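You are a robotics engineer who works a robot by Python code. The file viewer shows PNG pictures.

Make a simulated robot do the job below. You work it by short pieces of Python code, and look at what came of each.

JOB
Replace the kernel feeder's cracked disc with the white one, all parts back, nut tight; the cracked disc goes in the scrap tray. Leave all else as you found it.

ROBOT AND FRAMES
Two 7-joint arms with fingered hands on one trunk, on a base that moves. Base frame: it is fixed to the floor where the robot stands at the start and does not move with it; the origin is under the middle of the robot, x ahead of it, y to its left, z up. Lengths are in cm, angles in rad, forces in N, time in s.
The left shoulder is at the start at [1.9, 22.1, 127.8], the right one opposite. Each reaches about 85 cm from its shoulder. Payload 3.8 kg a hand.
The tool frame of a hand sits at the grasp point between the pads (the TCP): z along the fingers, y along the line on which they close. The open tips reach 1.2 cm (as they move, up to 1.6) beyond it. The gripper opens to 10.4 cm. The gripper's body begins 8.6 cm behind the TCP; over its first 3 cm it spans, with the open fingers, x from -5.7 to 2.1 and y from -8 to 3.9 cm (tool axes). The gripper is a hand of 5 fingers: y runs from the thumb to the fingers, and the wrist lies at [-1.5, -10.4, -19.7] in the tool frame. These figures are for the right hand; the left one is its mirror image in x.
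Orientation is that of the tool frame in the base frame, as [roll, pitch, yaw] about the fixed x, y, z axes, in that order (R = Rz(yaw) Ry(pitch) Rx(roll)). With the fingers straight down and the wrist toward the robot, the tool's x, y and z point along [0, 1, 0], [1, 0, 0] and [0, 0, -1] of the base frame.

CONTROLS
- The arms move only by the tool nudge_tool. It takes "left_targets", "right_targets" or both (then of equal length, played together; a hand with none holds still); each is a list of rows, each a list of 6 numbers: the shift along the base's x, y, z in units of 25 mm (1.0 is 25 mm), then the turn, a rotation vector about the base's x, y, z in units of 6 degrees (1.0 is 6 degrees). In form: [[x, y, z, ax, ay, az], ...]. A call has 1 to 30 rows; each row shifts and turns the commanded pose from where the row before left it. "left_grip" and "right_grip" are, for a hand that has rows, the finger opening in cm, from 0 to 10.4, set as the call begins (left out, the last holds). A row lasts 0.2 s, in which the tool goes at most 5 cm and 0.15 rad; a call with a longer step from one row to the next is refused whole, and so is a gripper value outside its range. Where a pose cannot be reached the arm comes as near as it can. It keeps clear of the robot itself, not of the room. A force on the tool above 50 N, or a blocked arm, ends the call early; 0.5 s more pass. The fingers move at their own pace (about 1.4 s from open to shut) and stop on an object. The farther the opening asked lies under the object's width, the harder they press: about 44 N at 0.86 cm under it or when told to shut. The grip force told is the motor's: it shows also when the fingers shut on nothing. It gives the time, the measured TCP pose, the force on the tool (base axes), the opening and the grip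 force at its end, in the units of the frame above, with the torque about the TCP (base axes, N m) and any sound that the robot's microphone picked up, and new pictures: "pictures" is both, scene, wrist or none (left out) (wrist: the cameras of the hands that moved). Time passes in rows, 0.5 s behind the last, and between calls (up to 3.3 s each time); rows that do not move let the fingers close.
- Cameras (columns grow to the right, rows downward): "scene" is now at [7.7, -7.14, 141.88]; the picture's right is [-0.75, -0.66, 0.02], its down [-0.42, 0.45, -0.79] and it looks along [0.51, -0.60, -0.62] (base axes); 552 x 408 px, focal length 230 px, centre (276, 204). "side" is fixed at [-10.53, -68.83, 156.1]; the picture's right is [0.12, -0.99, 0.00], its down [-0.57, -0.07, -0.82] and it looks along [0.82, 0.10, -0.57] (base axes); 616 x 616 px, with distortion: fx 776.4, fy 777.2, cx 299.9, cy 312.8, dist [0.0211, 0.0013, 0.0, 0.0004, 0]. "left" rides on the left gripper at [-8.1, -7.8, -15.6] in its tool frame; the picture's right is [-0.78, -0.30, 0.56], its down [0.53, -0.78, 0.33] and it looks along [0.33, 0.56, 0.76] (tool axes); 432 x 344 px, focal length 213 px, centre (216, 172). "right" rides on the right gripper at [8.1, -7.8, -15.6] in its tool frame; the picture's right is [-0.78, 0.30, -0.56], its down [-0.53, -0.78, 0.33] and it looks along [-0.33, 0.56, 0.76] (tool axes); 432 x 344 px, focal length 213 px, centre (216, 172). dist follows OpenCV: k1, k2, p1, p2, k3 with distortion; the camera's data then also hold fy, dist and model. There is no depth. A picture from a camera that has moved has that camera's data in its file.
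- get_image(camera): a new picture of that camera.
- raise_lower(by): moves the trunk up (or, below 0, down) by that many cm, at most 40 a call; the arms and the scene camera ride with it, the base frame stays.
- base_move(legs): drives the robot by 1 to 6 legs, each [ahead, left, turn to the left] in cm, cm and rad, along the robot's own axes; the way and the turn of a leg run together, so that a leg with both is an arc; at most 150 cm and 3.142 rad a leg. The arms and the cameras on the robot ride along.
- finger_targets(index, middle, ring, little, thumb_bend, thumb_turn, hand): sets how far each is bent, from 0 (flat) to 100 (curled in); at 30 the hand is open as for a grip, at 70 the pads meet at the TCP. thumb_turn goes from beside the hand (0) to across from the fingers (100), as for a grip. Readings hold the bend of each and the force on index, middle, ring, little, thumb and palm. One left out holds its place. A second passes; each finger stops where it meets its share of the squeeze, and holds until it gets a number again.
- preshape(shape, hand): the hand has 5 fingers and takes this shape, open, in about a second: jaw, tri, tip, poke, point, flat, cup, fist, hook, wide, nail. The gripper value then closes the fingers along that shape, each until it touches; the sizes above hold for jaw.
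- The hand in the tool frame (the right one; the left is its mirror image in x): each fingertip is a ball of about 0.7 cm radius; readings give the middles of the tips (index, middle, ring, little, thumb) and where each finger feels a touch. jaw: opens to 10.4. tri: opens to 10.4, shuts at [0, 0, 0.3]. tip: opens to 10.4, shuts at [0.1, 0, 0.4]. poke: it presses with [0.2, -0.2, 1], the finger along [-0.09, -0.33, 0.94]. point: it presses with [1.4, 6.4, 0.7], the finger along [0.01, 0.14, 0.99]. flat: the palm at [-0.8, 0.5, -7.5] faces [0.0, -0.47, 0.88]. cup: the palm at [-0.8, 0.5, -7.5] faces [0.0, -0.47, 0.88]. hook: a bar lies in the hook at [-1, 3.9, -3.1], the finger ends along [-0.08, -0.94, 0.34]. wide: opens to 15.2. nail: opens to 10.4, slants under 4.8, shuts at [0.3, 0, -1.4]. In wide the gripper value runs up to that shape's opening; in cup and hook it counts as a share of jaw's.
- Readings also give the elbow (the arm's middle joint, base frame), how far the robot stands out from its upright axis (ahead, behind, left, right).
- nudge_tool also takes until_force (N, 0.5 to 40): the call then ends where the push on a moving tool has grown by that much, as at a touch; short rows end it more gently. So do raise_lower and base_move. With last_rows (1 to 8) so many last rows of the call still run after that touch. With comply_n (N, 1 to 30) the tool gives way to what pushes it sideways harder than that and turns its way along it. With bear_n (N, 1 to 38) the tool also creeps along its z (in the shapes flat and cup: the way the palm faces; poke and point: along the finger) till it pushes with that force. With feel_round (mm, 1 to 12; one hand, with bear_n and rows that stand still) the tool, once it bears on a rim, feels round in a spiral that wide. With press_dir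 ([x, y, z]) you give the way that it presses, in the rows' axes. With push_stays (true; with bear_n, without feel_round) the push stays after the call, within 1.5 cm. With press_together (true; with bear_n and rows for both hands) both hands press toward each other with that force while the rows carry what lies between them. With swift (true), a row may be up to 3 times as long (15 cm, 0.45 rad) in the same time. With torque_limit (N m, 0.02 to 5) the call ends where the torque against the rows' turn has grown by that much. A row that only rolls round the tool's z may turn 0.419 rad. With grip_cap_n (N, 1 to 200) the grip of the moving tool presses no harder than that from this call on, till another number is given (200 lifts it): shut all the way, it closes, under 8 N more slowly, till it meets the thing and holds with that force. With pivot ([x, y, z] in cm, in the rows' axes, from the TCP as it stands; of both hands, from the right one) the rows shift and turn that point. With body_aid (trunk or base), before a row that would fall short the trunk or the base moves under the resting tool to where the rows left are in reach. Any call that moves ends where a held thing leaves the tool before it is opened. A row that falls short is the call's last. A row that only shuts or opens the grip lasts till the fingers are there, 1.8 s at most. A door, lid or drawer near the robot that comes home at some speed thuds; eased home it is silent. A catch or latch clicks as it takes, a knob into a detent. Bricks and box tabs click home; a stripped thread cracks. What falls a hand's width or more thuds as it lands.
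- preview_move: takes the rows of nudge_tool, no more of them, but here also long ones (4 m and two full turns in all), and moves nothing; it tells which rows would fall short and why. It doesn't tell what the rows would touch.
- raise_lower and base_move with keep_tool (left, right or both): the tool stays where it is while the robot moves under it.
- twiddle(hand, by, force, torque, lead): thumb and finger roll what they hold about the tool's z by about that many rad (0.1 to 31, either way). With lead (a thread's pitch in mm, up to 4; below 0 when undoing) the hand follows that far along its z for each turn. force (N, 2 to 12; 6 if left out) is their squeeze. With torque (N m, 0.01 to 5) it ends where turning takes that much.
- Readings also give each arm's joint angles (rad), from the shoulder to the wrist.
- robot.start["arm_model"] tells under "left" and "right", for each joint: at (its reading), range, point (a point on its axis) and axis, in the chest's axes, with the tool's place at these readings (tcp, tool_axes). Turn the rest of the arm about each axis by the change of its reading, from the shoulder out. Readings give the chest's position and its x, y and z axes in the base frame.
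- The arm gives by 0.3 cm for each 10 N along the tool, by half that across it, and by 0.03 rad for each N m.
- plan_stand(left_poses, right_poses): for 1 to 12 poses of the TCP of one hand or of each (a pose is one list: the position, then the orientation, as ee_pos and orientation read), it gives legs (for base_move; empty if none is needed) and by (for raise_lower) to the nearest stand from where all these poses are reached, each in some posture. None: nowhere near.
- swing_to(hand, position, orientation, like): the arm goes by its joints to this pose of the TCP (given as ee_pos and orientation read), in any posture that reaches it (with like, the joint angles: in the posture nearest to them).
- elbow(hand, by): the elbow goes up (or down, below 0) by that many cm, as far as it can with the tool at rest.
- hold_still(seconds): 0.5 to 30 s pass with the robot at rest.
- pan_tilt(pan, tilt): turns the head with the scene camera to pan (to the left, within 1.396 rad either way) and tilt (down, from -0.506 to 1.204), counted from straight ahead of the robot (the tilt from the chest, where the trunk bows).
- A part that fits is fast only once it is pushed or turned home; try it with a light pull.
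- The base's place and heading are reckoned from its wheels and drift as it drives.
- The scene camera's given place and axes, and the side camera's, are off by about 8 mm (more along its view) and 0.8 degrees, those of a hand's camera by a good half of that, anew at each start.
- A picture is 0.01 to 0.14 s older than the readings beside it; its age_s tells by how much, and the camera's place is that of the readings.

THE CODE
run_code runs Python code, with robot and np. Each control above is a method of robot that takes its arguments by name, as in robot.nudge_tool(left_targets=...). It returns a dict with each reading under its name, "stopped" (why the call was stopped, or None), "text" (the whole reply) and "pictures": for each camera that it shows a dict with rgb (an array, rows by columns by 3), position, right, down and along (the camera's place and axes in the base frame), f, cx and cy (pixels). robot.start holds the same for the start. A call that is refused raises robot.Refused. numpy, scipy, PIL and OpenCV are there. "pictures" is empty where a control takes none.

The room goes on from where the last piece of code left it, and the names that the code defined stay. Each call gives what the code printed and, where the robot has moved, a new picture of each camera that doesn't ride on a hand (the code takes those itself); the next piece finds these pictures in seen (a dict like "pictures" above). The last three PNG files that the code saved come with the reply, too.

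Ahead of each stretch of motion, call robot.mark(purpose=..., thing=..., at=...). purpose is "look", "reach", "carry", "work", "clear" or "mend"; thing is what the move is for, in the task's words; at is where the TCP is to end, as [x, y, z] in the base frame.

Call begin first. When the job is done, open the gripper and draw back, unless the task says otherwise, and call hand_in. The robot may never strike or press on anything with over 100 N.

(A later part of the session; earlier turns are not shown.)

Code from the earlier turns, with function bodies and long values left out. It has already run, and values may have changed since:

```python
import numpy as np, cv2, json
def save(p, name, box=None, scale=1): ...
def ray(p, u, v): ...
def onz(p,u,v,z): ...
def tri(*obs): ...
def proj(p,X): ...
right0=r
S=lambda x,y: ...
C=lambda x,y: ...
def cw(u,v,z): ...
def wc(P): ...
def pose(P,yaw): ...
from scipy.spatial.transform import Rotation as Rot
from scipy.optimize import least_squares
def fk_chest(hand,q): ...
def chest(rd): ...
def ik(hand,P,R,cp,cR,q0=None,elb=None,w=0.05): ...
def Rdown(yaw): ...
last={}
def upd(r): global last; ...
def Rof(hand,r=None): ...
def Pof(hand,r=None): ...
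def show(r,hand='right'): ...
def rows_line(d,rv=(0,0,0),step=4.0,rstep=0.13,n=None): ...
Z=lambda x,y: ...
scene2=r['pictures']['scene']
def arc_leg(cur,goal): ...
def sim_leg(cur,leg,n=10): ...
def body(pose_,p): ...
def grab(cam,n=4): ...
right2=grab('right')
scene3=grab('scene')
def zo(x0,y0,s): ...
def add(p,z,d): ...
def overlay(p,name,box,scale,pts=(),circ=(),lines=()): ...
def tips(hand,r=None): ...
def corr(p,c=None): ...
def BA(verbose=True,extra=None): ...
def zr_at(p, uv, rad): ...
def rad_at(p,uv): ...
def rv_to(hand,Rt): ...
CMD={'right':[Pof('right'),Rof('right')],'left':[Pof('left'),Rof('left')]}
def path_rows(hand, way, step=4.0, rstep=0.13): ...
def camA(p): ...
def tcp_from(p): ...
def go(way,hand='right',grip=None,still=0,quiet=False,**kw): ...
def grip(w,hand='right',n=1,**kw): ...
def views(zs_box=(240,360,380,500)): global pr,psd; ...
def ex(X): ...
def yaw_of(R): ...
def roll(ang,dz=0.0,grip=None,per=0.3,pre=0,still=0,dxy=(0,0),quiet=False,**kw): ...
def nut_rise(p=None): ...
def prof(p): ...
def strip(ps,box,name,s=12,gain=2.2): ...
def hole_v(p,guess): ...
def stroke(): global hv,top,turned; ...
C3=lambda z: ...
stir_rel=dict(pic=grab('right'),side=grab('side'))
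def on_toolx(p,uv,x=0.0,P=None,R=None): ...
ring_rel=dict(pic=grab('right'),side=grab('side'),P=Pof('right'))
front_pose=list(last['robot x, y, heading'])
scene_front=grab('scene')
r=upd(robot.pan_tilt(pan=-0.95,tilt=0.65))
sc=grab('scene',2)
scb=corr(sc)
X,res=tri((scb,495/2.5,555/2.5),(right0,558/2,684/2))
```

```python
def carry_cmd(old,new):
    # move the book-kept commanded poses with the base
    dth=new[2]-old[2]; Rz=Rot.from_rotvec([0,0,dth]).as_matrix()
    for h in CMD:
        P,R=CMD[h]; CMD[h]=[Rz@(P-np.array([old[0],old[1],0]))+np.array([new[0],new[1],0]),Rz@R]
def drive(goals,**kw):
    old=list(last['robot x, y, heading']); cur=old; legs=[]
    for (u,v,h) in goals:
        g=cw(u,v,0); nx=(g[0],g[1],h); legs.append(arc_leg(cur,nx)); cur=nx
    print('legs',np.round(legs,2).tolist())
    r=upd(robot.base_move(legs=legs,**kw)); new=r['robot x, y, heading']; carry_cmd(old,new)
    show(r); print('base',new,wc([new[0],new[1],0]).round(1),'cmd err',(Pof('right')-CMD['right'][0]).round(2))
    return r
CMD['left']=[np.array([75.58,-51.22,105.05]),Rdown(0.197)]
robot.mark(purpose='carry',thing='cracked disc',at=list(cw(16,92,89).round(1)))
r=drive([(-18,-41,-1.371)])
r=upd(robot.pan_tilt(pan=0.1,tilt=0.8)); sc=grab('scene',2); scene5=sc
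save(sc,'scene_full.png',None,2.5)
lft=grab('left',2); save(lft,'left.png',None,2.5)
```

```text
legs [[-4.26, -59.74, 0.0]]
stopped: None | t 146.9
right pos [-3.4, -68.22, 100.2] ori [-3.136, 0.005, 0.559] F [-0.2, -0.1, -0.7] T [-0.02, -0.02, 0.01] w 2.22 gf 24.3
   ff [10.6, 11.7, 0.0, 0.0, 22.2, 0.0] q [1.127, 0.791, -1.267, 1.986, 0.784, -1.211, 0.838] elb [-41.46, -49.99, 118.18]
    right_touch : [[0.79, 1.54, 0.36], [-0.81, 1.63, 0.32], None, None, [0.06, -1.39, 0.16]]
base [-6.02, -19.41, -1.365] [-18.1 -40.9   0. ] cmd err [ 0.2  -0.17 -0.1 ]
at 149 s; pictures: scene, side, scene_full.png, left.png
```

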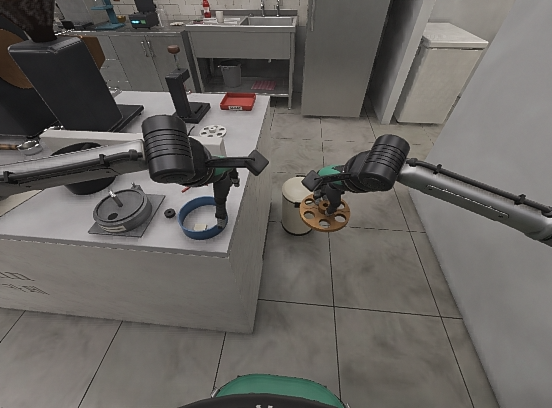

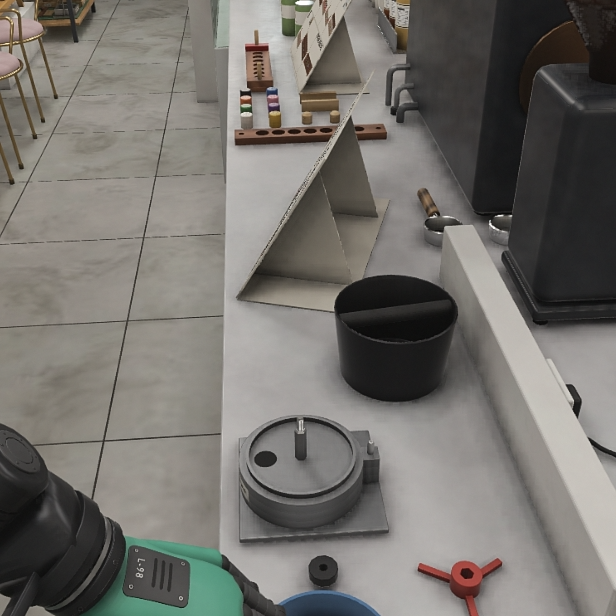

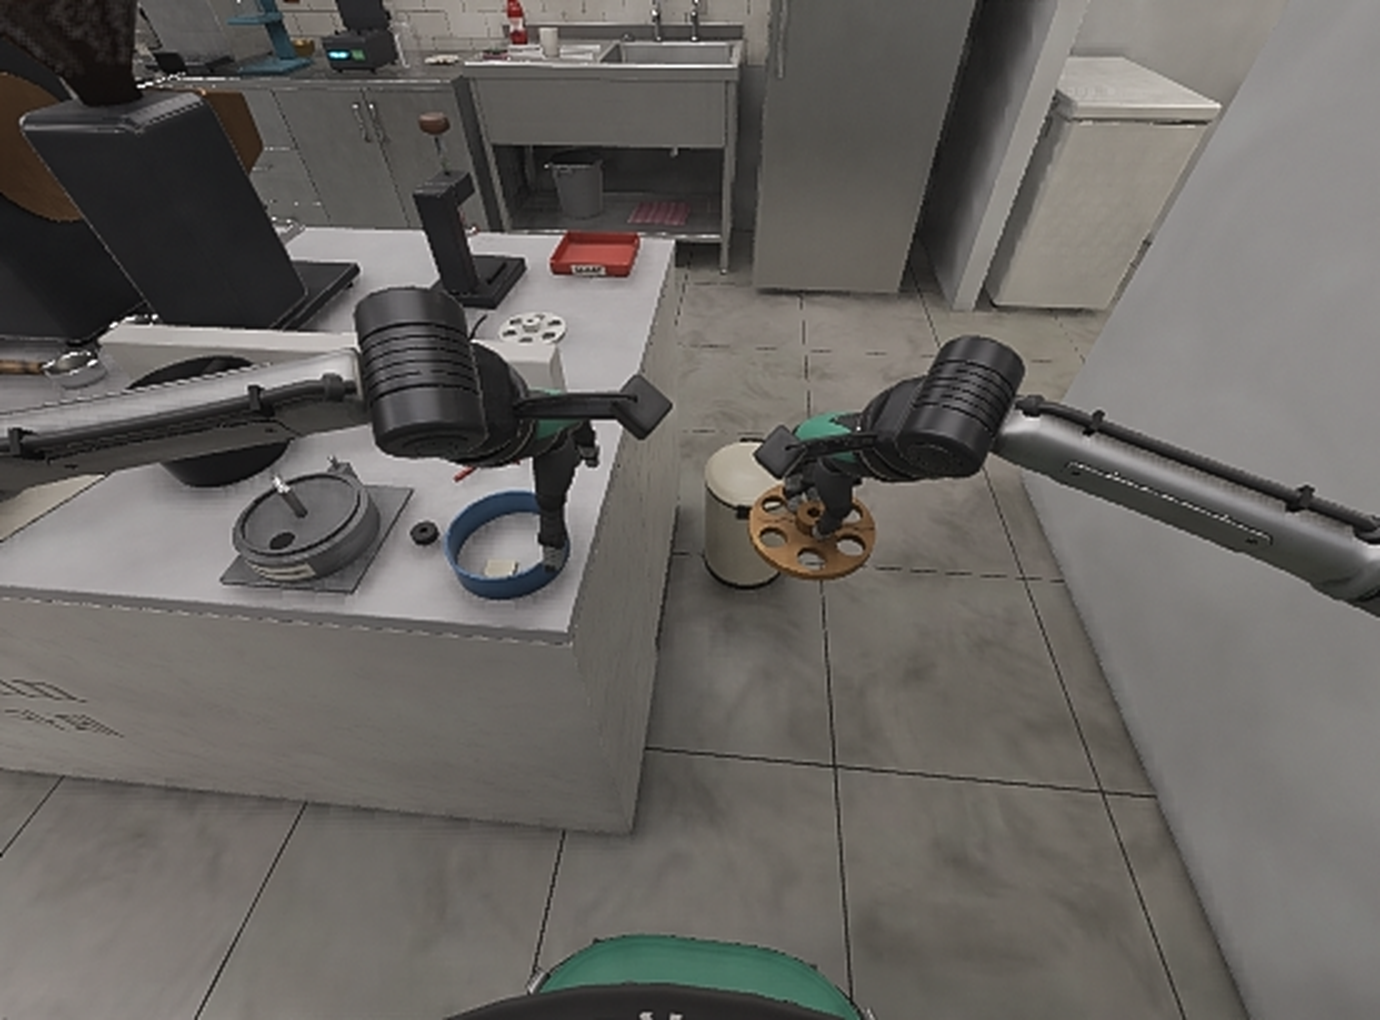

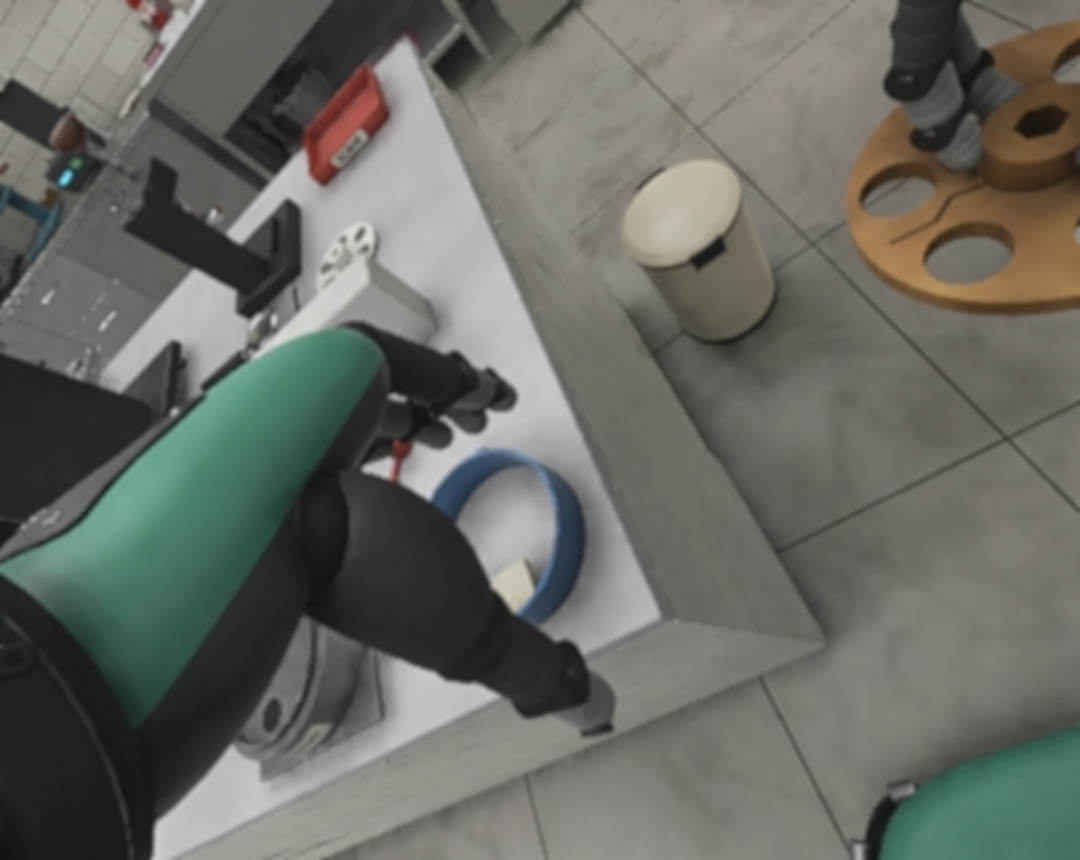

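```python
sb=corr(scene5); lb=corr(lft)
W=lambda p,x,y,z:wc(onz(p,x/2.5,y/2.5,z)).round(1)
print('bin foot near',W(sb,745,589,0),'left',W(sb,705,555,0),W(lb,735,340,0),W(lb,777,290,0))
X,res=tri((sb,742/2.5,512/2.5),(lb,709/2.5,253/2.5)); print('hinge',wc(X),res)
zb=X[2]
print('lid',[W(lb,x,y,zb+1) for x,y in [(622,225),(650,178),(700,158),(741,190),(715,240),(660,268)]])
print('counter foot',W(sb,632,833,0),W(sb,678,510,0),W(lb,825,645,0),'top',W(sb,568,630,85.2),W(sb,675,240,85.2),W(lb,662,618,85.2),W(lb,408,38,85.2))
print('wall',W(sb,1250,1018,0),W(sb,1158,797,0),W(sb,1065,580,0),W(sb,1022,480,0))
print('fridge',W(sb,755,290,0),W(sb,900,293,0),'sink leg',W(sb,724,274,0))
X,res=tri((sb,533/2.5,318/2.5),(corr(scene3),714/2.5,338/2.5),(corr(right2),552/2.5,112/2.5)); print('white hub',wc(X),res)
for nm,a,b,c in (('trayNL',(551,261),(678,273),(581,34)),('trayNR',(631,263),(760,269),(668,112)),('trayFL',(569,231),(669,245),(612,0)),('trayFR',(640,233),(745,241),(690,70))):
    X,res=tri((sb,a[0]/2.5,a[1]/2.5),(corr(scene3),b[0]/2.5,b[1]/2.5)); print(nm,wc(X).round(1),res,W(sb,*a,88))
X,res=tri((sb,433/2.5,123/2.5),(corr(scene3),600/2.5,141/2.5)); print('tamper knob',wc(X),res)
print('base outline',[ (onz(sb,x/2.5,y/2.5,25)[:2]-np.array(last['robot x, y, heading'][:2])).round(0) for x,y in [(530,992),(600,940),(680,935),(800,960),(870,1015)]])
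```

```text
bin foot near [-21.3  69.2   0. ] left [-8.3 80.5  0. ] [-15.2  70.1  -0. ] [-29.6  75.9   0. ]
hinge [-18.29816667  61.56968185  41.98114701] [0.38, 0.38]
lid [array([-8.6, 80.6, 43. ]), array([-18. ,  86.5,  43. ]), array([-27.1,  82. ,  43. ]), array([-28.7,  68.8,  43. ]), array([-20.4,  62.8,  43. ]), array([-10.2,  65.1,  43. ])]
counter foot [-0.3  1.7  0. ] [ 2.5 98.3  0. ] [2.2 1.5 0. ] top [ 0.4  1.3 85.2] [  2.7 104.4  85.2] [ 0.9  1.  85.2] [  3.3 104.6  85.2]
wall [-118.3  -14.7    0. ] [-117.7   23.3    0. ] [-116.    83.9    0. ] [-114.7  126.7    0. ]
fridge [-16.2 255.2   0. ] [-89.6 260.7   0. ] sink leg [  1.  271.2   0. ]
white hub [23.68558839 63.76629284 86.33780481] [0.26, 0.38, 0.39]
trayNL [27.  87.6 86.8] [0.29, 0.29] [25.8 84.2 88. ]
trayNR [ 9.7 87.9 86.9] [0.03, 0.03] [ 9.2 85.3 88. ]
trayFL [ 27.2 102.9  86.5] [0.1, 0.1] [26.  99.6 88. ]
trayFR [ 10.2 101.4  87.4] [0.22, 0.22] [ 10.  100.4  88. ]
tamper knob [ 40.33670516  79.01695331 113.18715872] [0.02, 0.02]
base outline [array([28., -9.]), array([ 21., -18.]), array([  8., -22.]), array([-11., -25.]), array([-22., -21.])]
at 149 s; pictures: none, as the robot has not moved
```

```python
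def chest_at(u,v,h,dz=0):
    g=cw(u,v,0); Rz=Rot.from_rotvec([0,0,h]).as_matrix()
    cp0,cR0=chest(robot.start)
    return g+Rz@cp0+[0,0,dz],Rz@cR0
for (u,v,h,dz) in [(-32,27,0.2,0),(-32,27,0.2,-8),(-32,28,0.35,0),(-32,28,0.35,-8)]:
    c1,c2=chest_at(u,v,h,dz); print((u,v,h,dz))
    for nm,P in (('tray',cw(18,94,88.2)),('tray up',cw(18,94,94)),('disc',cw(23.6,63.7,87.4))):
        out=[]
        for y in (0.6,0.9,1.2,1.5,1.8,2.1):
            q,e,mg,el=ik('right',P,Rdown(y),c1,c2,[0.8,0.9,-1.2,1.2,0.8,-0.9,0.7]); out.append((y,round(e,1),round(mg,2),round(q[3],2)))
        print('  ',nm,[tuple(float(x) for x in o) for o in out])
```

```text
(-32, 27, 0.2, 0)
   tray [(0.6, 0.0, 0.84, 0.87), (0.9, 0.0, 0.87, 0.9), (1.2, 0.0, 0.8, 0.84), (1.5, 0.0, 0.6, 0.64), (1.8, 0.7, 0.16, 0.2), (2.1, 3.0, 0.16, 0.19)]
   tray up [(0.6, 0.0, 0.97, 1.02), (0.9, 0.0, 1.01, 1.05), (1.2, 0.0, 0.96, 0.99), (1.5, 0.0, 0.8, 0.84), (1.8, 0.0, 0.47, 0.5), (2.1, 1.8, 0.16, 0.19)]
   disc [(0.6, 0.0, 0.57, 1.35), (0.9, 0.0, 0.73, 1.46), (1.2, 0.0, 0.92, 1.51), (1.5, 0.0, 1.01, 1.51), (1.8, 0.0, 1.06, 1.45), (2.1, 0.0, 1.17, 1.34)]
(-32, 27, 0.2, -8)
   tray [(0.6, 0.0, 0.93, 1.06), (0.9, 0.0, 1.05, 1.09), (1.2, 0.0, 1.0, 1.03), (1.5, 0.0, 0.85, 0.88), (1.8, 0.0, 0.55, 0.59), (2.1, 1.4, 0.16, 0.2)]
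   tray up [(0.6, 0.0, 0.83, 1.13), (0.9, 0.0, 1.0, 1.15), (1.2, 0.0, 1.07, 1.1), (1.5, 0.0, 0.93, 0.96), (1.8, 0.0, 0.67, 0.71), (2.1, 0.7, 0.16, 0.2)]
   disc [(0.6, 0.0, 0.48, 1.5), (0.9, 0.0, 0.63, 1.6), (1.2, 0.0, 0.82, 1.65), (1.5, 0.0, 0.86, 1.65), (1.8, 0.0, 0.92, 1.59), (2.1, 0.0, 1.03, 1.49)]
(-32, 28, 0.35, 0)
   tray [(0.6, 0.0, 1.05, 1.08), (0.9, 0.0, 1.07, 1.1), (1.2, 0.0, 1.01, 1.04), (1.5, 0.0, 0.86, 0.89), (1.8, 0.0, 0.57, 0.6), (2.1, 1.3, 0.16, 0.2)]
   tray up [(0.6, 0.0, 1.05, 1.21), (0.9, 0.0, 0.98, 1.22), (1.2, 0.0, 0.95, 1.17), (1.5, 0.0, 0.79, 1.04), (1.8, 0.0, 0.78, 0.81), (2.1, 0.0, 0.25, 0.28)]
   disc [(0.6, 0.0, 0.55, 1.52), (0.9, 0.0, 0.72, 1.61), (1.2, 0.0, 0.86, 1.66), (1.5, 0.0, 0.86, 1.65), (1.8, 0.0, 0.91, 1.6), (2.1, 0.0, 1.01, 1.5)]
(-32, 28, 0.35, -8)
   tray [(0.6, 0.0, 1.03, 1.24), (0.9, 0.0, 0.94, 1.26), (1.2, 0.0, 0.91, 1.2), (1.5, 0.0, 0.84, 1.08), (1.8, 0.0, 0.83, 0.86), (2.1, 0.0, 0.41, 0.44)]
   tray up [(0.6, 0.0, 0.93, 1.3), (0.9, 0.0, 0.86, 1.32), (1.2, 0.0, 0.85, 1.27), (1.5, 0.0, 0.88, 1.14), (1.8, 0.0, 0.68, 0.94), (2.1, 0.0, 0.57, 0.61)]
   disc [(0.6, 0.0, 0.46, 1.66), (0.9, 0.0, 0.63, 1.75), (1.2, 0.0, 0.72, 1.8), (1.5, 0.0, 0.72, 1.79), (1.8, 0.0, 0.77, 1.74), (2.1, 0.0, 0.87, 1.64)]
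at 149 s; pictures: none, as the robot has not moved
```

```python
h0=last['robot x, y, heading'][2]
goals=[(-43,-7,h0),(-40,17,h0+0.55),(-34,26,0.27)]
cur=last['robot x, y, heading']
for g_ in goals:
    p_=cw(g_[0],g_[1],0); nx=(p_[0],p_[1],g_[2])
    for p in sim_leg(cur,arc_leg(cur,nx),4):
        print('c',body(p,(0,0)),'FL',body(p,(22,22)),'FR',body(p,(22,-22)),'R',body(p,(48,-7.5)),'L',body(p,(47,16)),'rear',body(p,(-39,0)),'Relb',body(p,(12,-48)),'Lelb',body(p,(19,52)))
    cur=nx
```

```text
c [-24. -32.] FL [ -2. -11.] FR [-46. -10.] R [-30.  16.] L [-7. 14.] rear [-25. -71.] Relb [-72. -19.] Lelb [ 28. -15.]
c [-31. -24.] FL [-8. -3.] FR [-52.  -1.] R [-37.  24.] L [-13.  23.] rear [-32. -63.] Relb [-78. -11.] Lelb [22. -6.]
c [-37. -15.] FL [-14.   6.] FR [-58.   7.] R [-43.  33.] L [-19.  31.] rear [-38. -54.] Relb [-84.  -2.] Lelb [16.  2.]
c [-43.  -7.] FL [-20.  14.] FR [-64.  16.] R [-49.  41.] L [-26.  40.] rear [-44. -46.] Relb [-91.   6.] Lelb [10. 11.]
c [-44.  -1.] FL [-18.  17.] FR [-62.  24.] R [-43.  48.] L [-20.  43.] rear [-50. -39.] Relb [-89.  19.] Lelb [11.  9.]
c [-43.   5.] FL [-16.  20.] FR [-58.  33.] R [-36.  53.] L [-14.  45.] rear [-55. -32.] Relb [-85.  31.] Lelb [12.  8.]
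c [-42.  11.] FL [-13.  22.] FR [-53.  40.] R [-28.  58.] L [-7. 47.] rear [-59. -24.] Relb [-80.  43.] Lelb [13.  6.]
c [-40.  17.] FL [-10.  23.] FR [-46.  47.] R [-20.  61.] L [-1. 48.] rear [-61. -16.] Relb [-74.  53.] Lelb [14.  5.]
c [-39.  20.] FL [-8. 18.] FR [-38.  51.] R [-8. 57.] L [ 6. 39.] rear [-69.  -6.] Relb [-62.  64.] Lelb [ 9. -7.]
c [-38.  22.] FL [-9. 12.] FR [-28.  52.] R [ 2. 50.] L [11. 28.] rear [-73.   5.] Relb [-48.  71.] Lelb [  1. -16.]
c [-36.  24.] FL [-11.   7.] FR [-19.  50.] R [10. 40.] L [13. 17.] rear [-75.  18.] Relb [-33.  74.] Lelb [ -8. -23.]
c [-34.  26.] FL [-14.   2.] FR [-10.  46.] R [14. 29.] L [11.  6.] rear [-73.  30.] Relb [-18.  73.] Lelb [-20. -28.]
at 149 s; pictures: none, as the robot has not moved
```

```python
side_empty=grab('side')
r=drive(goals)
r=upd(robot.pan_tilt(pan=-0.65,tilt=0.75)); scene6=grab('scene',3)
save(scene6,'scene_full.png',None,2.5)
right6=grab('right',3); save(right6,'right.png',None,2.5)
```

```text
legs [[33.24, -25.89, 0.0], [24.11, -4.35, 0.55], [9.79, -5.77, 1.08]]
stopped: stopped in leg 1: the robot was blocked (the scanner: something stands in the base's way); the commanded pose is now the measured one | t 153.1
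right pos [-6.56, -74.58, 100.22] ori [-3.137, 0.005, 0.564] F [-0.2, 0.3, -0.7] T [-0.05, -0.01, -0.02] w 2.25 gf 25.1
   ff [12.5, 12.4, 0.0, 0.0, 22.9, 0.0] q [1.127, 0.791, -1.267, 1.986, 0.784, -1.211, 0.838] elb [-44.32, -56.05, 118.1]
    right_touch : [[0.63, 1.42, 0.38], [-0.73, 1.65, 0.28], None, None, [0.03, -1.33, 0.21]]
    stops so far : 1
    stopped in leg 1 : the robot was blocked (the scanner: something stands in the base's way); the commanded pose is now the measured one
base [-8.95, -25.72, -1.356] [-22.1 -35.2   0. ] cmd err [-0.46 -0.24 -0.08]
at 155 s; pictures: scene, side, scene_full.png, right.png
```

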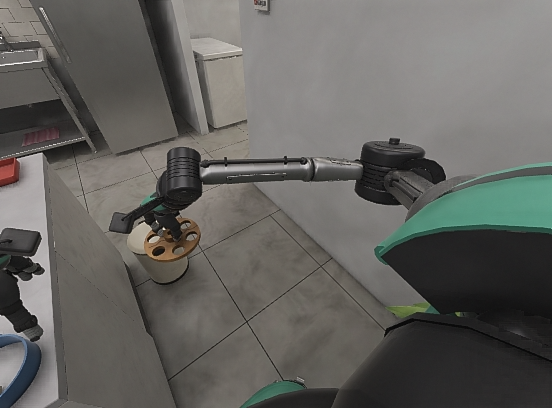

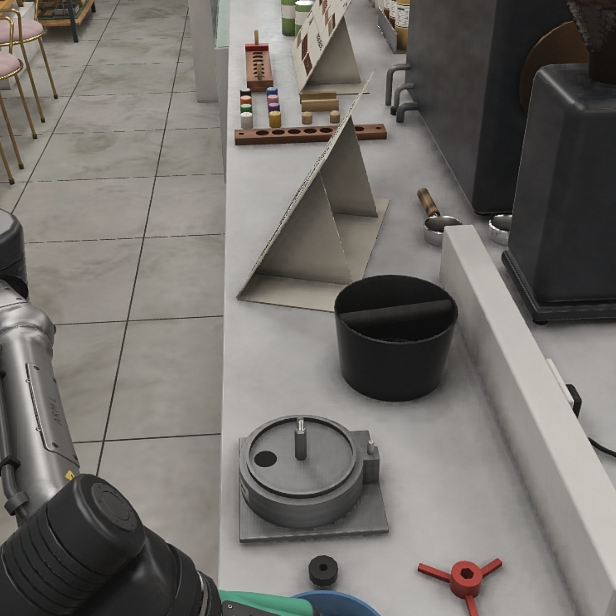

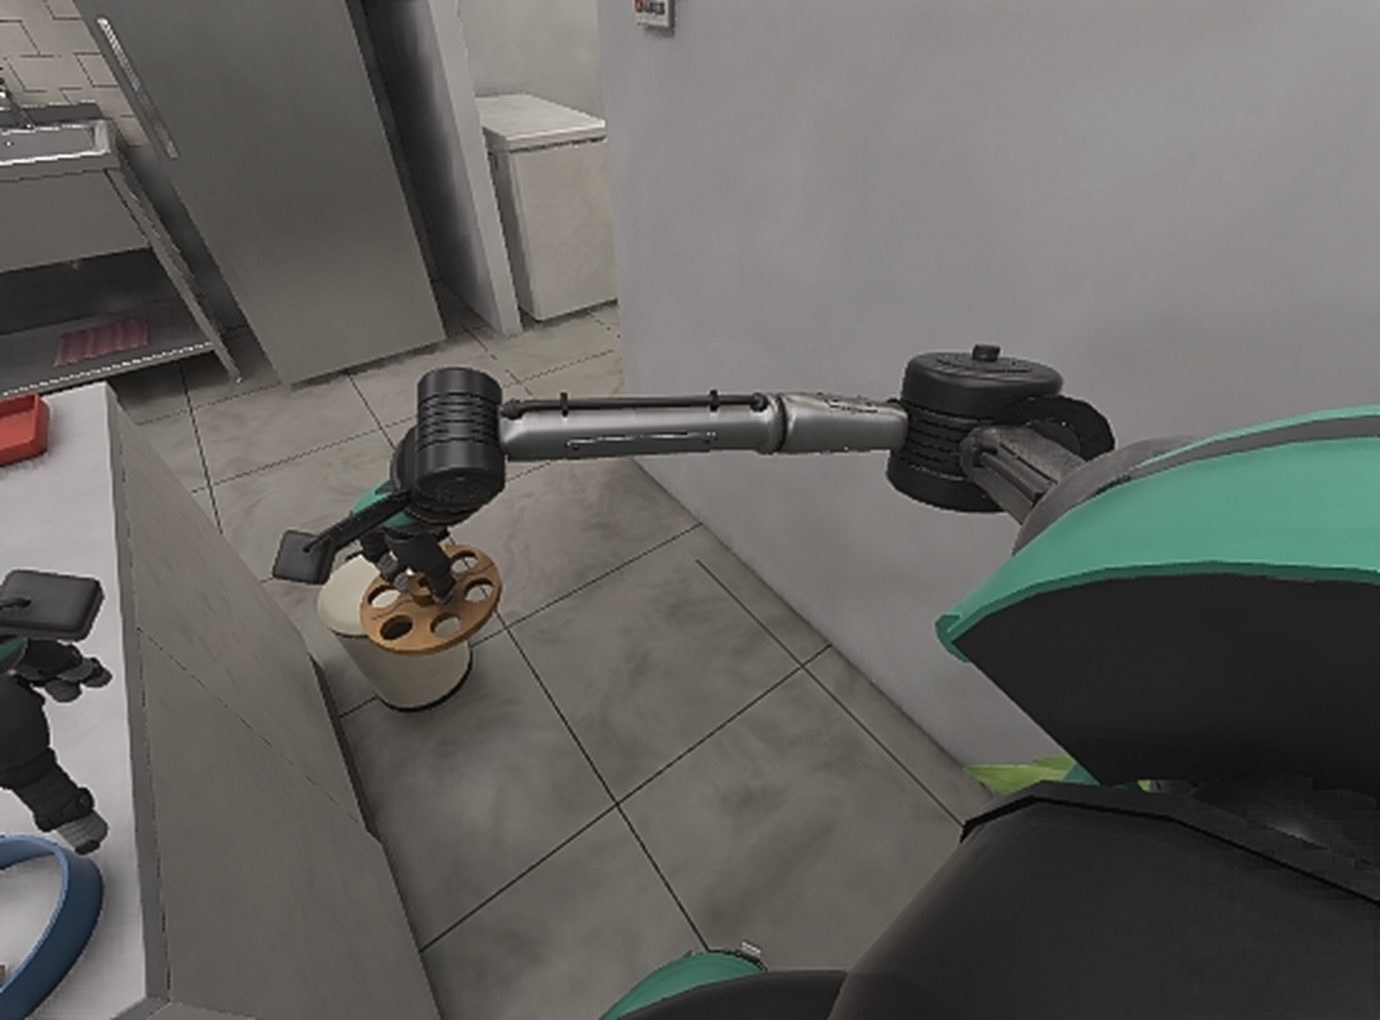

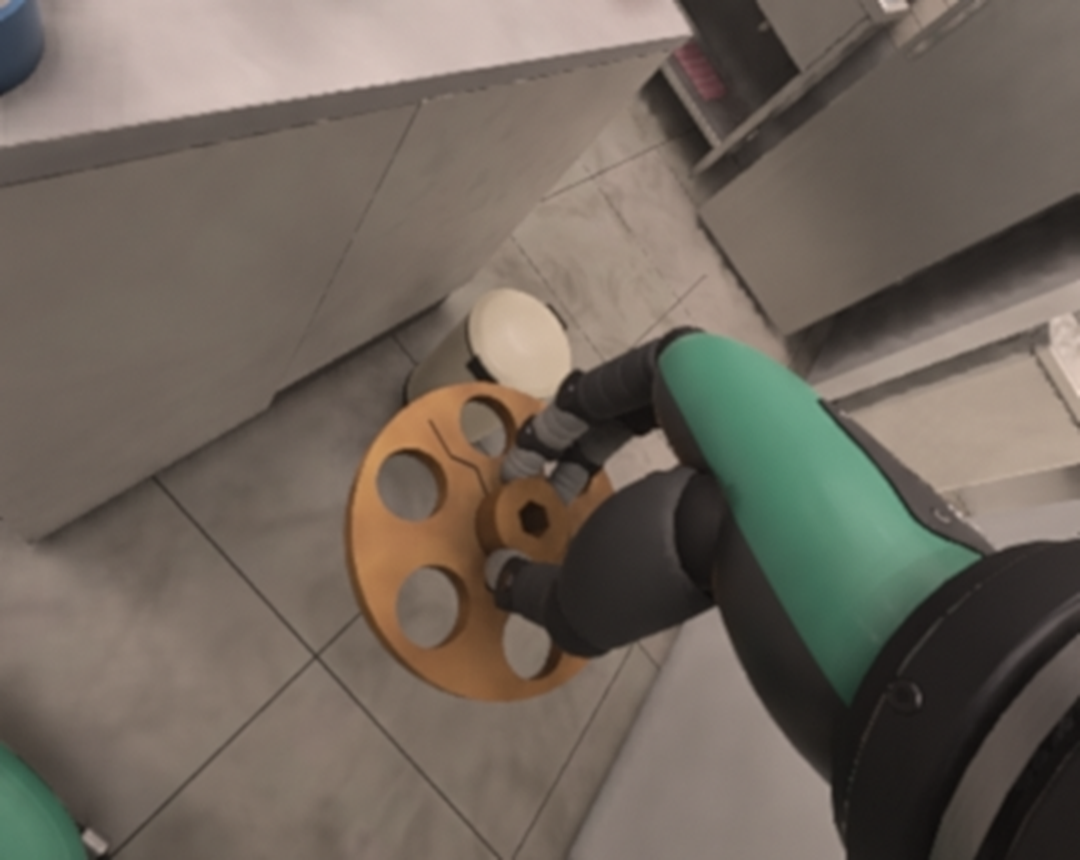

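```python
s6=corr(scene6); r6=corr(right6)
X,res=tri((s6,965/2.5,770/2.5),(corr(dict(scene2,cam='scene')),1295/2.5,885/2.5)); print('leaf tip',wc(X).round(0),res)
bx,by,bh=last['robot x, y, heading']
def rel(P): d=np.array(P[:2])-[bx,by]; return np.array([d@[np.cos(bh),np.sin(bh)],d@[-np.sin(bh),np.cos(bh)]]).round(1)
c_=onz(r6,33/2.5,543/2.5,0); print('counter foot corner',wc(c_).round(1),rel(c_))
c_=onz(s6,147/2.5,997/2.5,85.2); print('counter top corner',wc(c_).round(1),rel(c_))
print('base edge',[rel(onz(s6,x/2.5,y/2.5,z)) for x,y,z in [(600,1018,25),(700,952,25),(765,965,15),(750,945,12)]],[rel(onz(r6,x/2.5,y/2.5,z)) for x,y,z in [(0,743,25),(80,830,20),(105,845,12)]])
print('floor seen to',[wc(onz(s6,x/2.5,y/2.5,0)).round(0) for x,y in [(850,965),(960,840),(900,905),(1000,795)]])
print(last['stands out'])
```

```text
leaf tip [-62. -25.  88.] [0.88, 0.88]
counter foot corner [0.9 1.6 0. ] [37.7 21.6]
counter top corner [ 0.2  1.  85.2] [37.  20.9]
base edge [array([22.9, -3. ]), array([ 19.9, -20. ]), array([ 12.5, -29. ]), array([ 16.3, -29.3])] [array([23.5, -0.9]), array([ 21.9, -15. ]), array([ 21.1, -19.7])]
floor seen to [array([-67., -31.,   0.]), array([-103.,  -30.,    0.]), array([-83., -30.,  -0.]), array([-119.,  -29.,    0.])]
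[54.2, 35.0, 51.8, 47.9]
at 155 s; pictures: none, as the robot has not moved
```

```python
robot.mark(purpose='carry',thing='cracked disc',at=list(cw(18,94,89).round(1)))
goals=[(-36,-33,-1.371),(-38,0,-1.371),(-45,14,-1.2),(-43,23,0.0),(-34,26,0.22)]
cur=last['robot x, y, heading']
for g_ in goals:
    p_=cw(g_[0],g_[1],0); nx=(p_[0],p_[1],g_[2])
    for p in sim_leg(cur,arc_leg(cur,nx),3):
        print('c',body(p,(0,0)),'FL',body(p,(27,31)),'FR',body(p,(27,-31)),'RL',body(p,(-35,31)),'RR',body(p,(-35,-31)),'Relb',body(p,(12,-48)))
    cur=nx
r=drive(goals)
scene6=grab('scene',3); save(scene6,'scene_full.png',None,2.5)
right6=grab('right',3); save(right6,'right.png',None,2.5)
```

```text
c [-27. -34.] FL [ 5. -8.] FR [-57.  -7.] RL [  3. -70.] RR [-59. -68.] Relb [-74. -21.]
c [-31. -34.] FL [ 0. -8.] FR [-62.  -6.] RL [ -1. -70.] RR [-63. -68.] Relb [-79. -20.]
c [-36. -33.] FL [-4. -7.] FR [-66.  -5.] RL [ -6. -69.] RR [-68. -67.] Relb [-84. -20.]
c [-37. -22.] FL [-5.  4.] FR [-67.   6.] RL [ -6. -58.] RR [-68. -56.] Relb [-84.  -9.]
c [-37. -11.] FL [-6. 15.] FR [-68.  17.] RL [ -7. -47.] RR [-69. -45.] Relb [-85.   2.]
c [-38.   0.] FL [-6. 26.] FR [-68.  28.] RL [ -8. -36.] RR [-70. -34.] Relb [-86.  13.]
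c [-41.   5.] FL [-8. 29.] FR [-69.  34.] RL [-12. -33.] RR [-74. -28.] Relb [-88.  20.]
c [-43.   9.] FL [-9. 32.] FR [-70.  40.] RL [-17. -30.] RR [-78. -21.] Relb [-89.  28.]
c [-45.  14.] FL [-9. 35.] FR [-70.  46.] RL [-21. -26.] RR [-82. -14.] Relb [-90.  35.]
c [-46.  17.] FL [-5. 22.] FR [-56.  57.] RL [-39. -29.] RR [-91.   5.] Relb [-79.  54.]
c [-45.  20.] FL [-5.  9.] FR [-39.  61.] RL [-57. -25.] RR [-91.  27.] Relb [-61.  67.]
c [-43.  23.] FL [-11.  -3.] FR [-22.  58.] RL [-72. -14.] RR [-83.  47.] Relb [-40.  72.]
c [-40.  24.] FL [-10.  -4.] FR [-16.  58.] RL [-72. -10.] RR [-78.  51.] Relb [-33.  73.]
c [-37.  25.] FL [-9. -5.] FR [-11.  57.] RL [-71.  -7.] RR [-73.  55.] Relb [-27.  74.]
c [-34.  26.] FL [-8. -6.] FR [-6. 56.] RL [-70.  -4.] RR [-68.  58.] Relb [-20.  73.]
legs [[1.83, -14.0, -0.01], [32.95, -2.72, 0.0], [13.19, -8.47, 0.17], [8.23, -5.32, 1.2], [9.2, -2.39, 0.22]]
stopped: stopped in leg 1: the robot was blocked (the scanner: something stands in the base's way); the commanded pose is now the measured one | t 156.2
right pos [-6.56, -74.57, 100.22] ori [-3.137, 0.005, 0.564] F [0.7, 0.1, -1.1] T [0.01, 0.03, 0.02] w 2.25 gf 25.3
   ff [12.7, 12.1, 0.0, 0.0, 22.9, 0.0] q [1.127, 0.791, -1.267, 1.986, 0.784, -1.211, 0.838] elb [-44.32, -56.05, 118.1]
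    right_touch : [[0.73, 1.47, 0.37], [-0.76, 1.62, 0.33], None, None, [0.04, -1.38, 0.22]]
    stops so far : 2
    stopped in leg 1 : the robot was blocked (the scanner: something stands in the base's way); the commanded pose is now the measured one
base [-8.95, -25.72, -1.356] [-22.1 -35.2   0. ] cmd err [-0.46 -0.23 -0.08]
at 156 s; pictures: scene, side, scene_full.png, right.png
```

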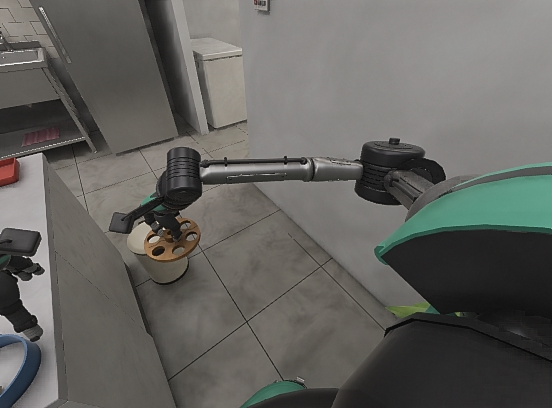

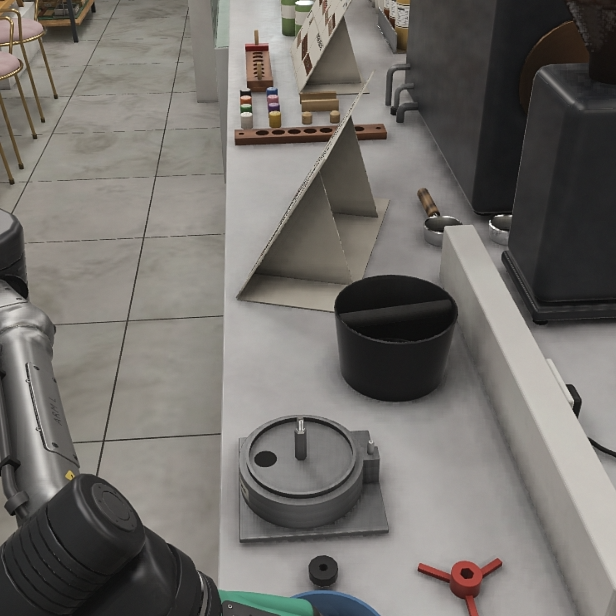

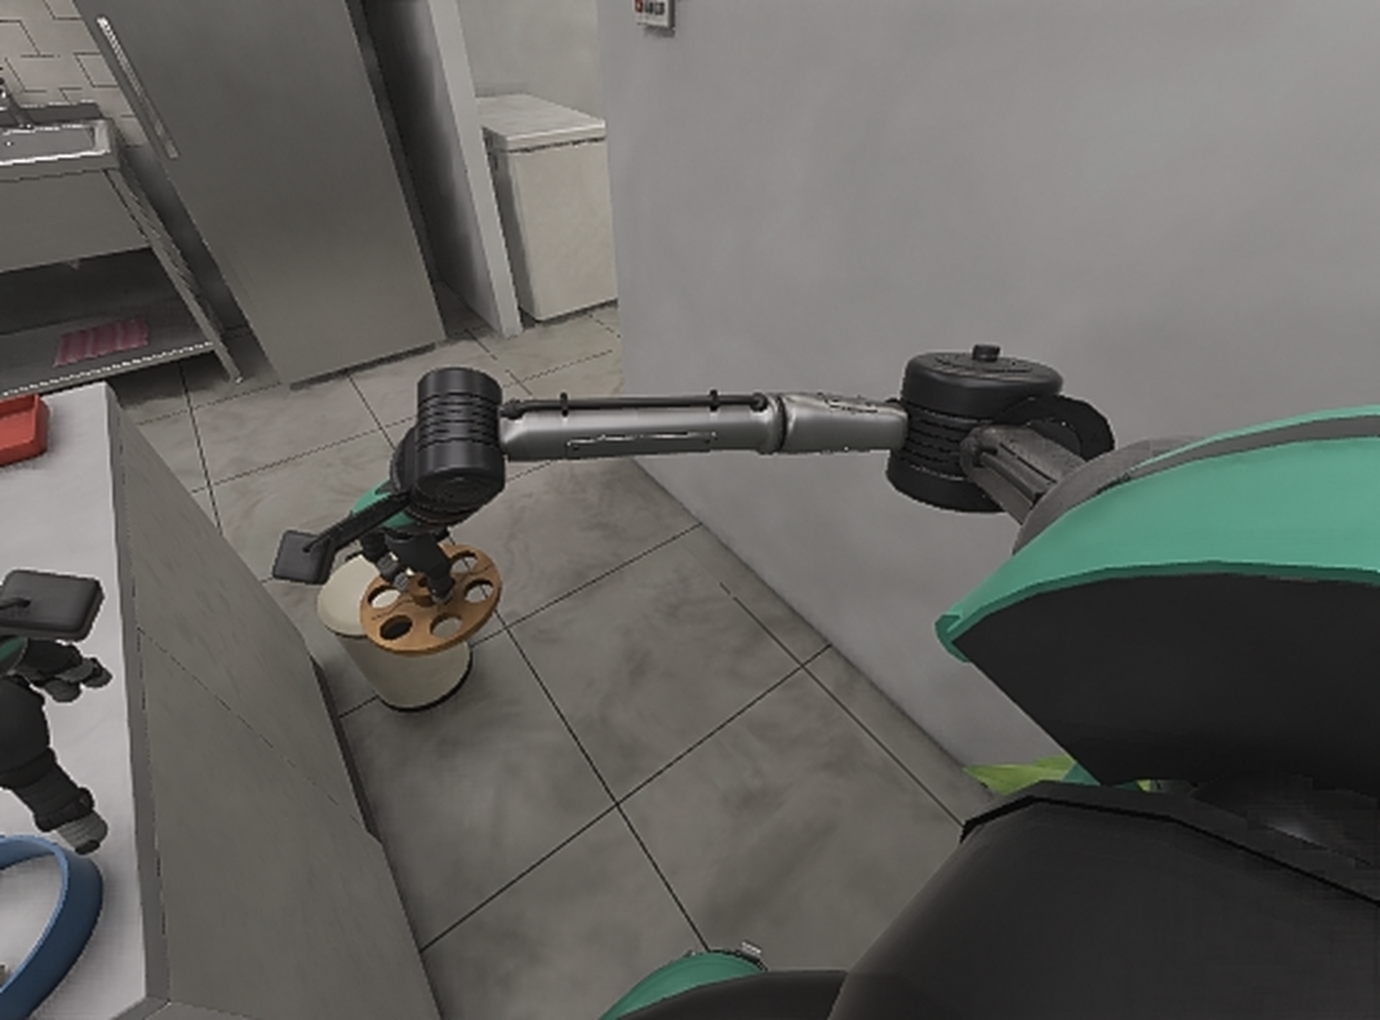

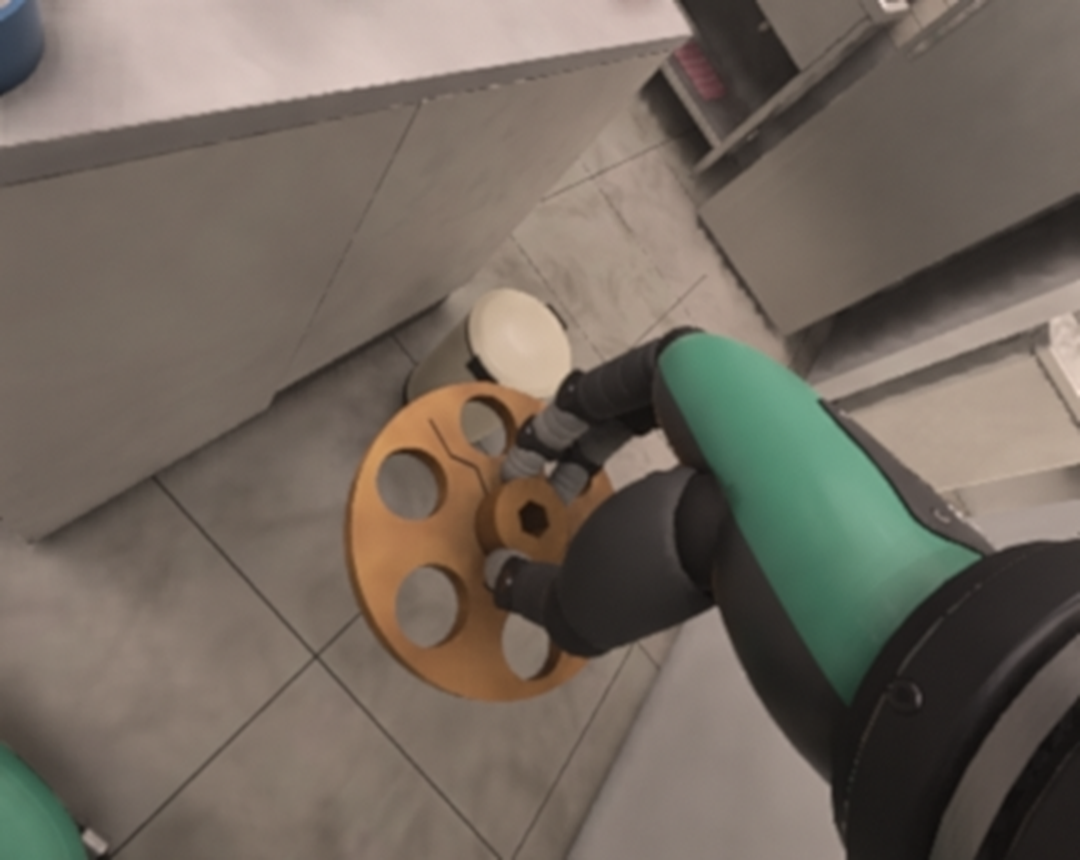

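```python
robot.mark(purpose='mend',thing='cracked disc (way past the plant)',at=list(cw(-42,-3,100).round(1)))
r=drive([(-13,-43,-1.90)])
scene6=grab('scene',3); save(scene6,'scene_full.png',None,2.5)
print(last['stands out'])
```

```text
legs [[-9.77, 7.09, -0.54]]
stopped: None | t 158.3
right pos [-23.88, -59.93, 100.21] ori [-3.137, 0.005, 0.032] F [-0.1, 0.0, -0.9] T [0.01, -0.02, 0.03] w 2.25 gf 25.4
   ff [12.5, 12.0, 0.0, 0.0, 22.5, 0.1] q [1.127, 0.791, -1.267, 1.986, 0.784, -1.211, 0.838] elb [-46.74, -24.95, 117.81]
    right_touch : [[0.65, 1.48, 0.38], [-0.84, 1.62, 0.31], None, None, [0.01, -1.37, 0.22]]
    stops so far : 2
base [-1.59, -16.77, -1.894] [-13.2 -42.7   0. ] cmd err [ 0.18  0.05 -0.09]
[54.3, 38.8, 51.7, 48.0]
at 158 s; pictures: scene, side, scene_full.png
```

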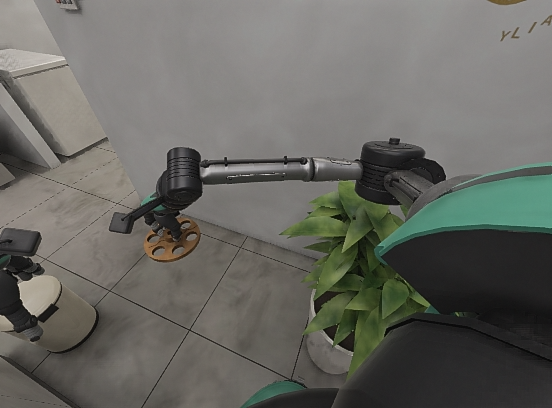

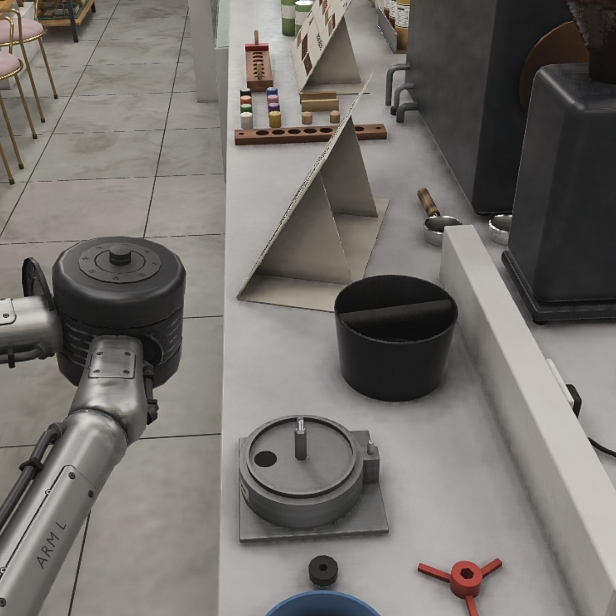

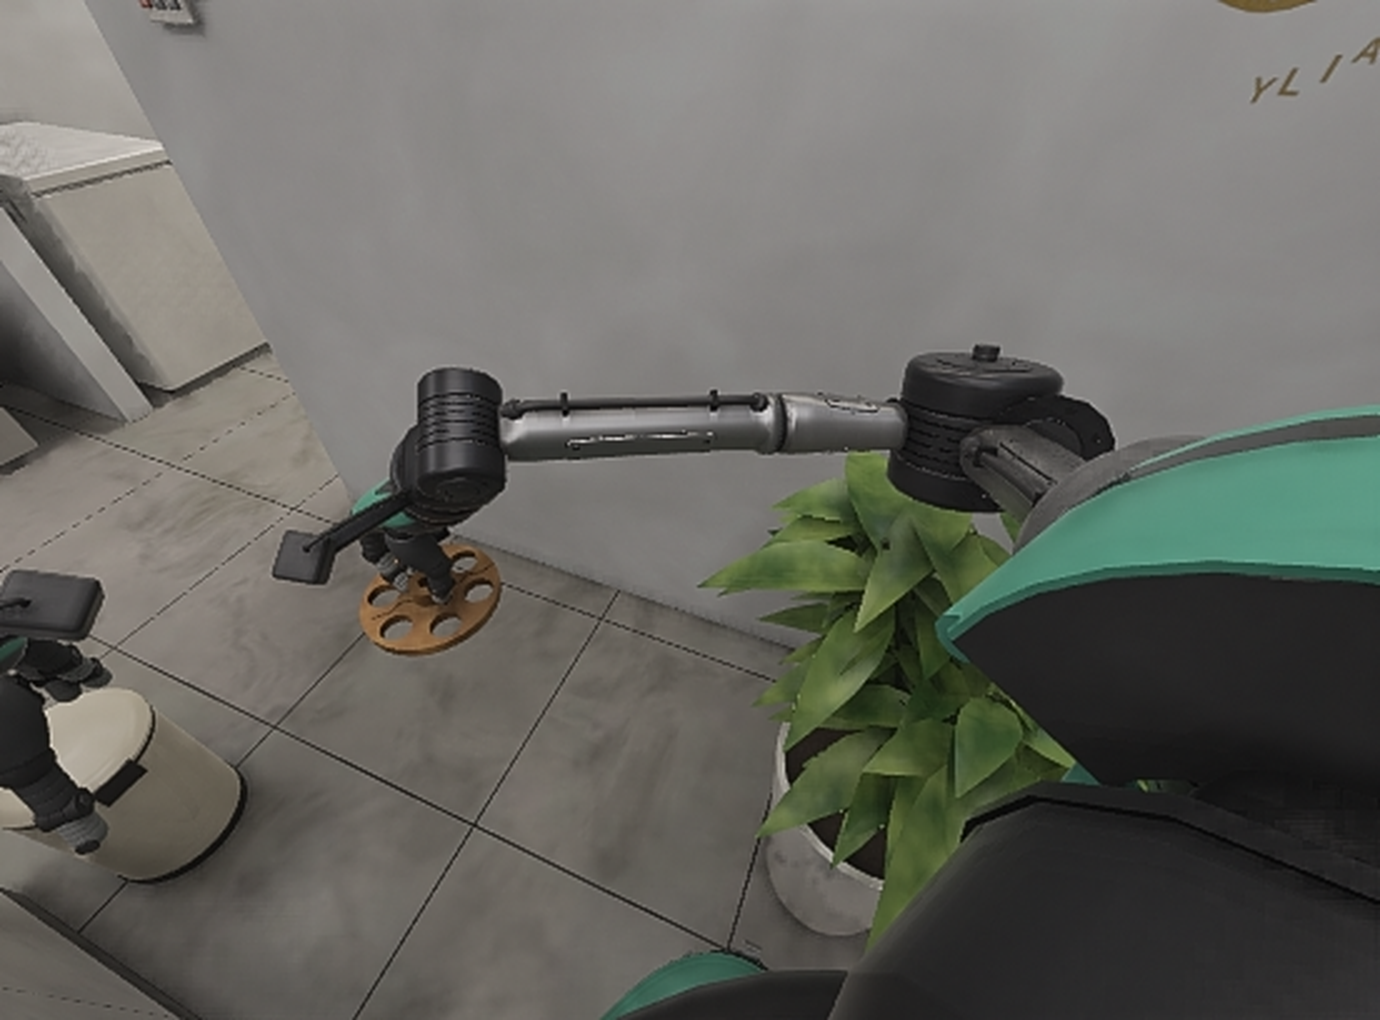

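```python
s7=corr(scene6)
foot=[(770,880),(785,910),(810,928),(840,936),(868,931)]
rim=[(780,730),(774,770),(783,810),(805,843),(840,872),(882,892)]
def circfit(P):
    P=np.array(P); s=least_squares(lambda x:np.hypot(P[:,0]-x[0],P[:,1]-x[1])-x[2],[*P.mean(0)-[10,0],15]); return s.x.round(1)
F=[wc(onz(s7,x/2.5,y/2.5,0))[:2] for x,y in foot]; print(np.round(F),circfit(F))
for z in (25,30,35,40,45):
    Rr=[wc(onz(s7,x/2.5,y/2.5,z))[:2] for x,y in rim]; print(z,np.round(Rr).tolist(),circfit(Rr))
print(wc(s7['position']))
for x,y in [(757,836),(835,866),(867,955),(785,750),(857,630)]:
    print((x,y),[wc(onz(s7,x/2.5,y/2.5,z)).round(0).tolist() for z in (50,70,90)])
print(tri((s7,698/2.5,586/2.5),(s6,965/2.5,770/2.5))[0].round(0), wc(tri((s7,698/2.5,586/2.5),(s6,965/2.5,770/2.5))[0]).round(0))
print('bin foot',[wc(onz(s7,x/2.5,y/2.5,0)).round(0) for x,y in [(246,795),(215,855),(140,882)]])
```

```text
[[-61. -43.]
 [-57. -48.]
 [-56. -53.]
 [-57. -59.]
 [-60. -64.]] [-70.2 -53.5  14.2]
25 [[-81.0, -36.0], [-72.0, -37.0], [-66.0, -41.0], [-62.0, -46.0], [-60.0, -53.0], [-60.0, -60.0]] [-79.8 -55.5  20. ]
30 [[-78.0, -36.0], [-70.0, -37.0], [-64.0, -41.0], [-60.0, -46.0], [-59.0, -52.0], [-59.0, -59.0]] [-77.3 -54.7  19.1]
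35 [[-76.0, -36.0], [-68.0, -37.0], [-62.0, -41.0], [-59.0, -45.0], [-57.0, -52.0], [-57.0, -58.0]] [-74.9 -54.   18.3]
40 [[-73.0, -36.0], [-66.0, -37.0], [-60.0, -40.0], [-57.0, -45.0], [-55.0, -51.0], [-55.0, -57.0]] [-72.4 -53.2  17.4]
45 [[-71.0, -36.0], [-64.0, -37.0], [-58.0, -40.0], [-55.0, -45.0], [-54.0, -50.0], [-54.0, -56.0]] [-70.  -52.4  16.6]
[-22.63009433 -37.79156053 141.12486483]
(757, 836) [[-52.0, -38.0, 50.0], [-45.0, -38.0, 70.0], [-39.0, -38.0, 90.0]]
(835, 866) [[-53.0, -49.0, 50.0], [-46.0, -46.0, 70.0], [-39.0, -44.0, 90.0]]
(867, 955) [[-44.0, -55.0, 50.0], [-40.0, -51.0, 70.0], [-35.0, -47.0, 90.0]]
(785, 750) [[-65.0, -38.0, 50.0], [-56.0, -38.0, 70.0], [-47.0, -38.0, 90.0]]
(857, 630) [[-93.0, -43.0, 50.0], [-77.0, -42.0, 70.0], [-62.0, -41.0, 90.0]]
[-43. -43.  93.] [-58. -24.  93.]
bin foot [array([-28.,  72.,   0.]), array([-17.,  67.,   0.]), array([-7., 76.,  0.])]
at 158 s; pictures: none, as the robot has not moved
```

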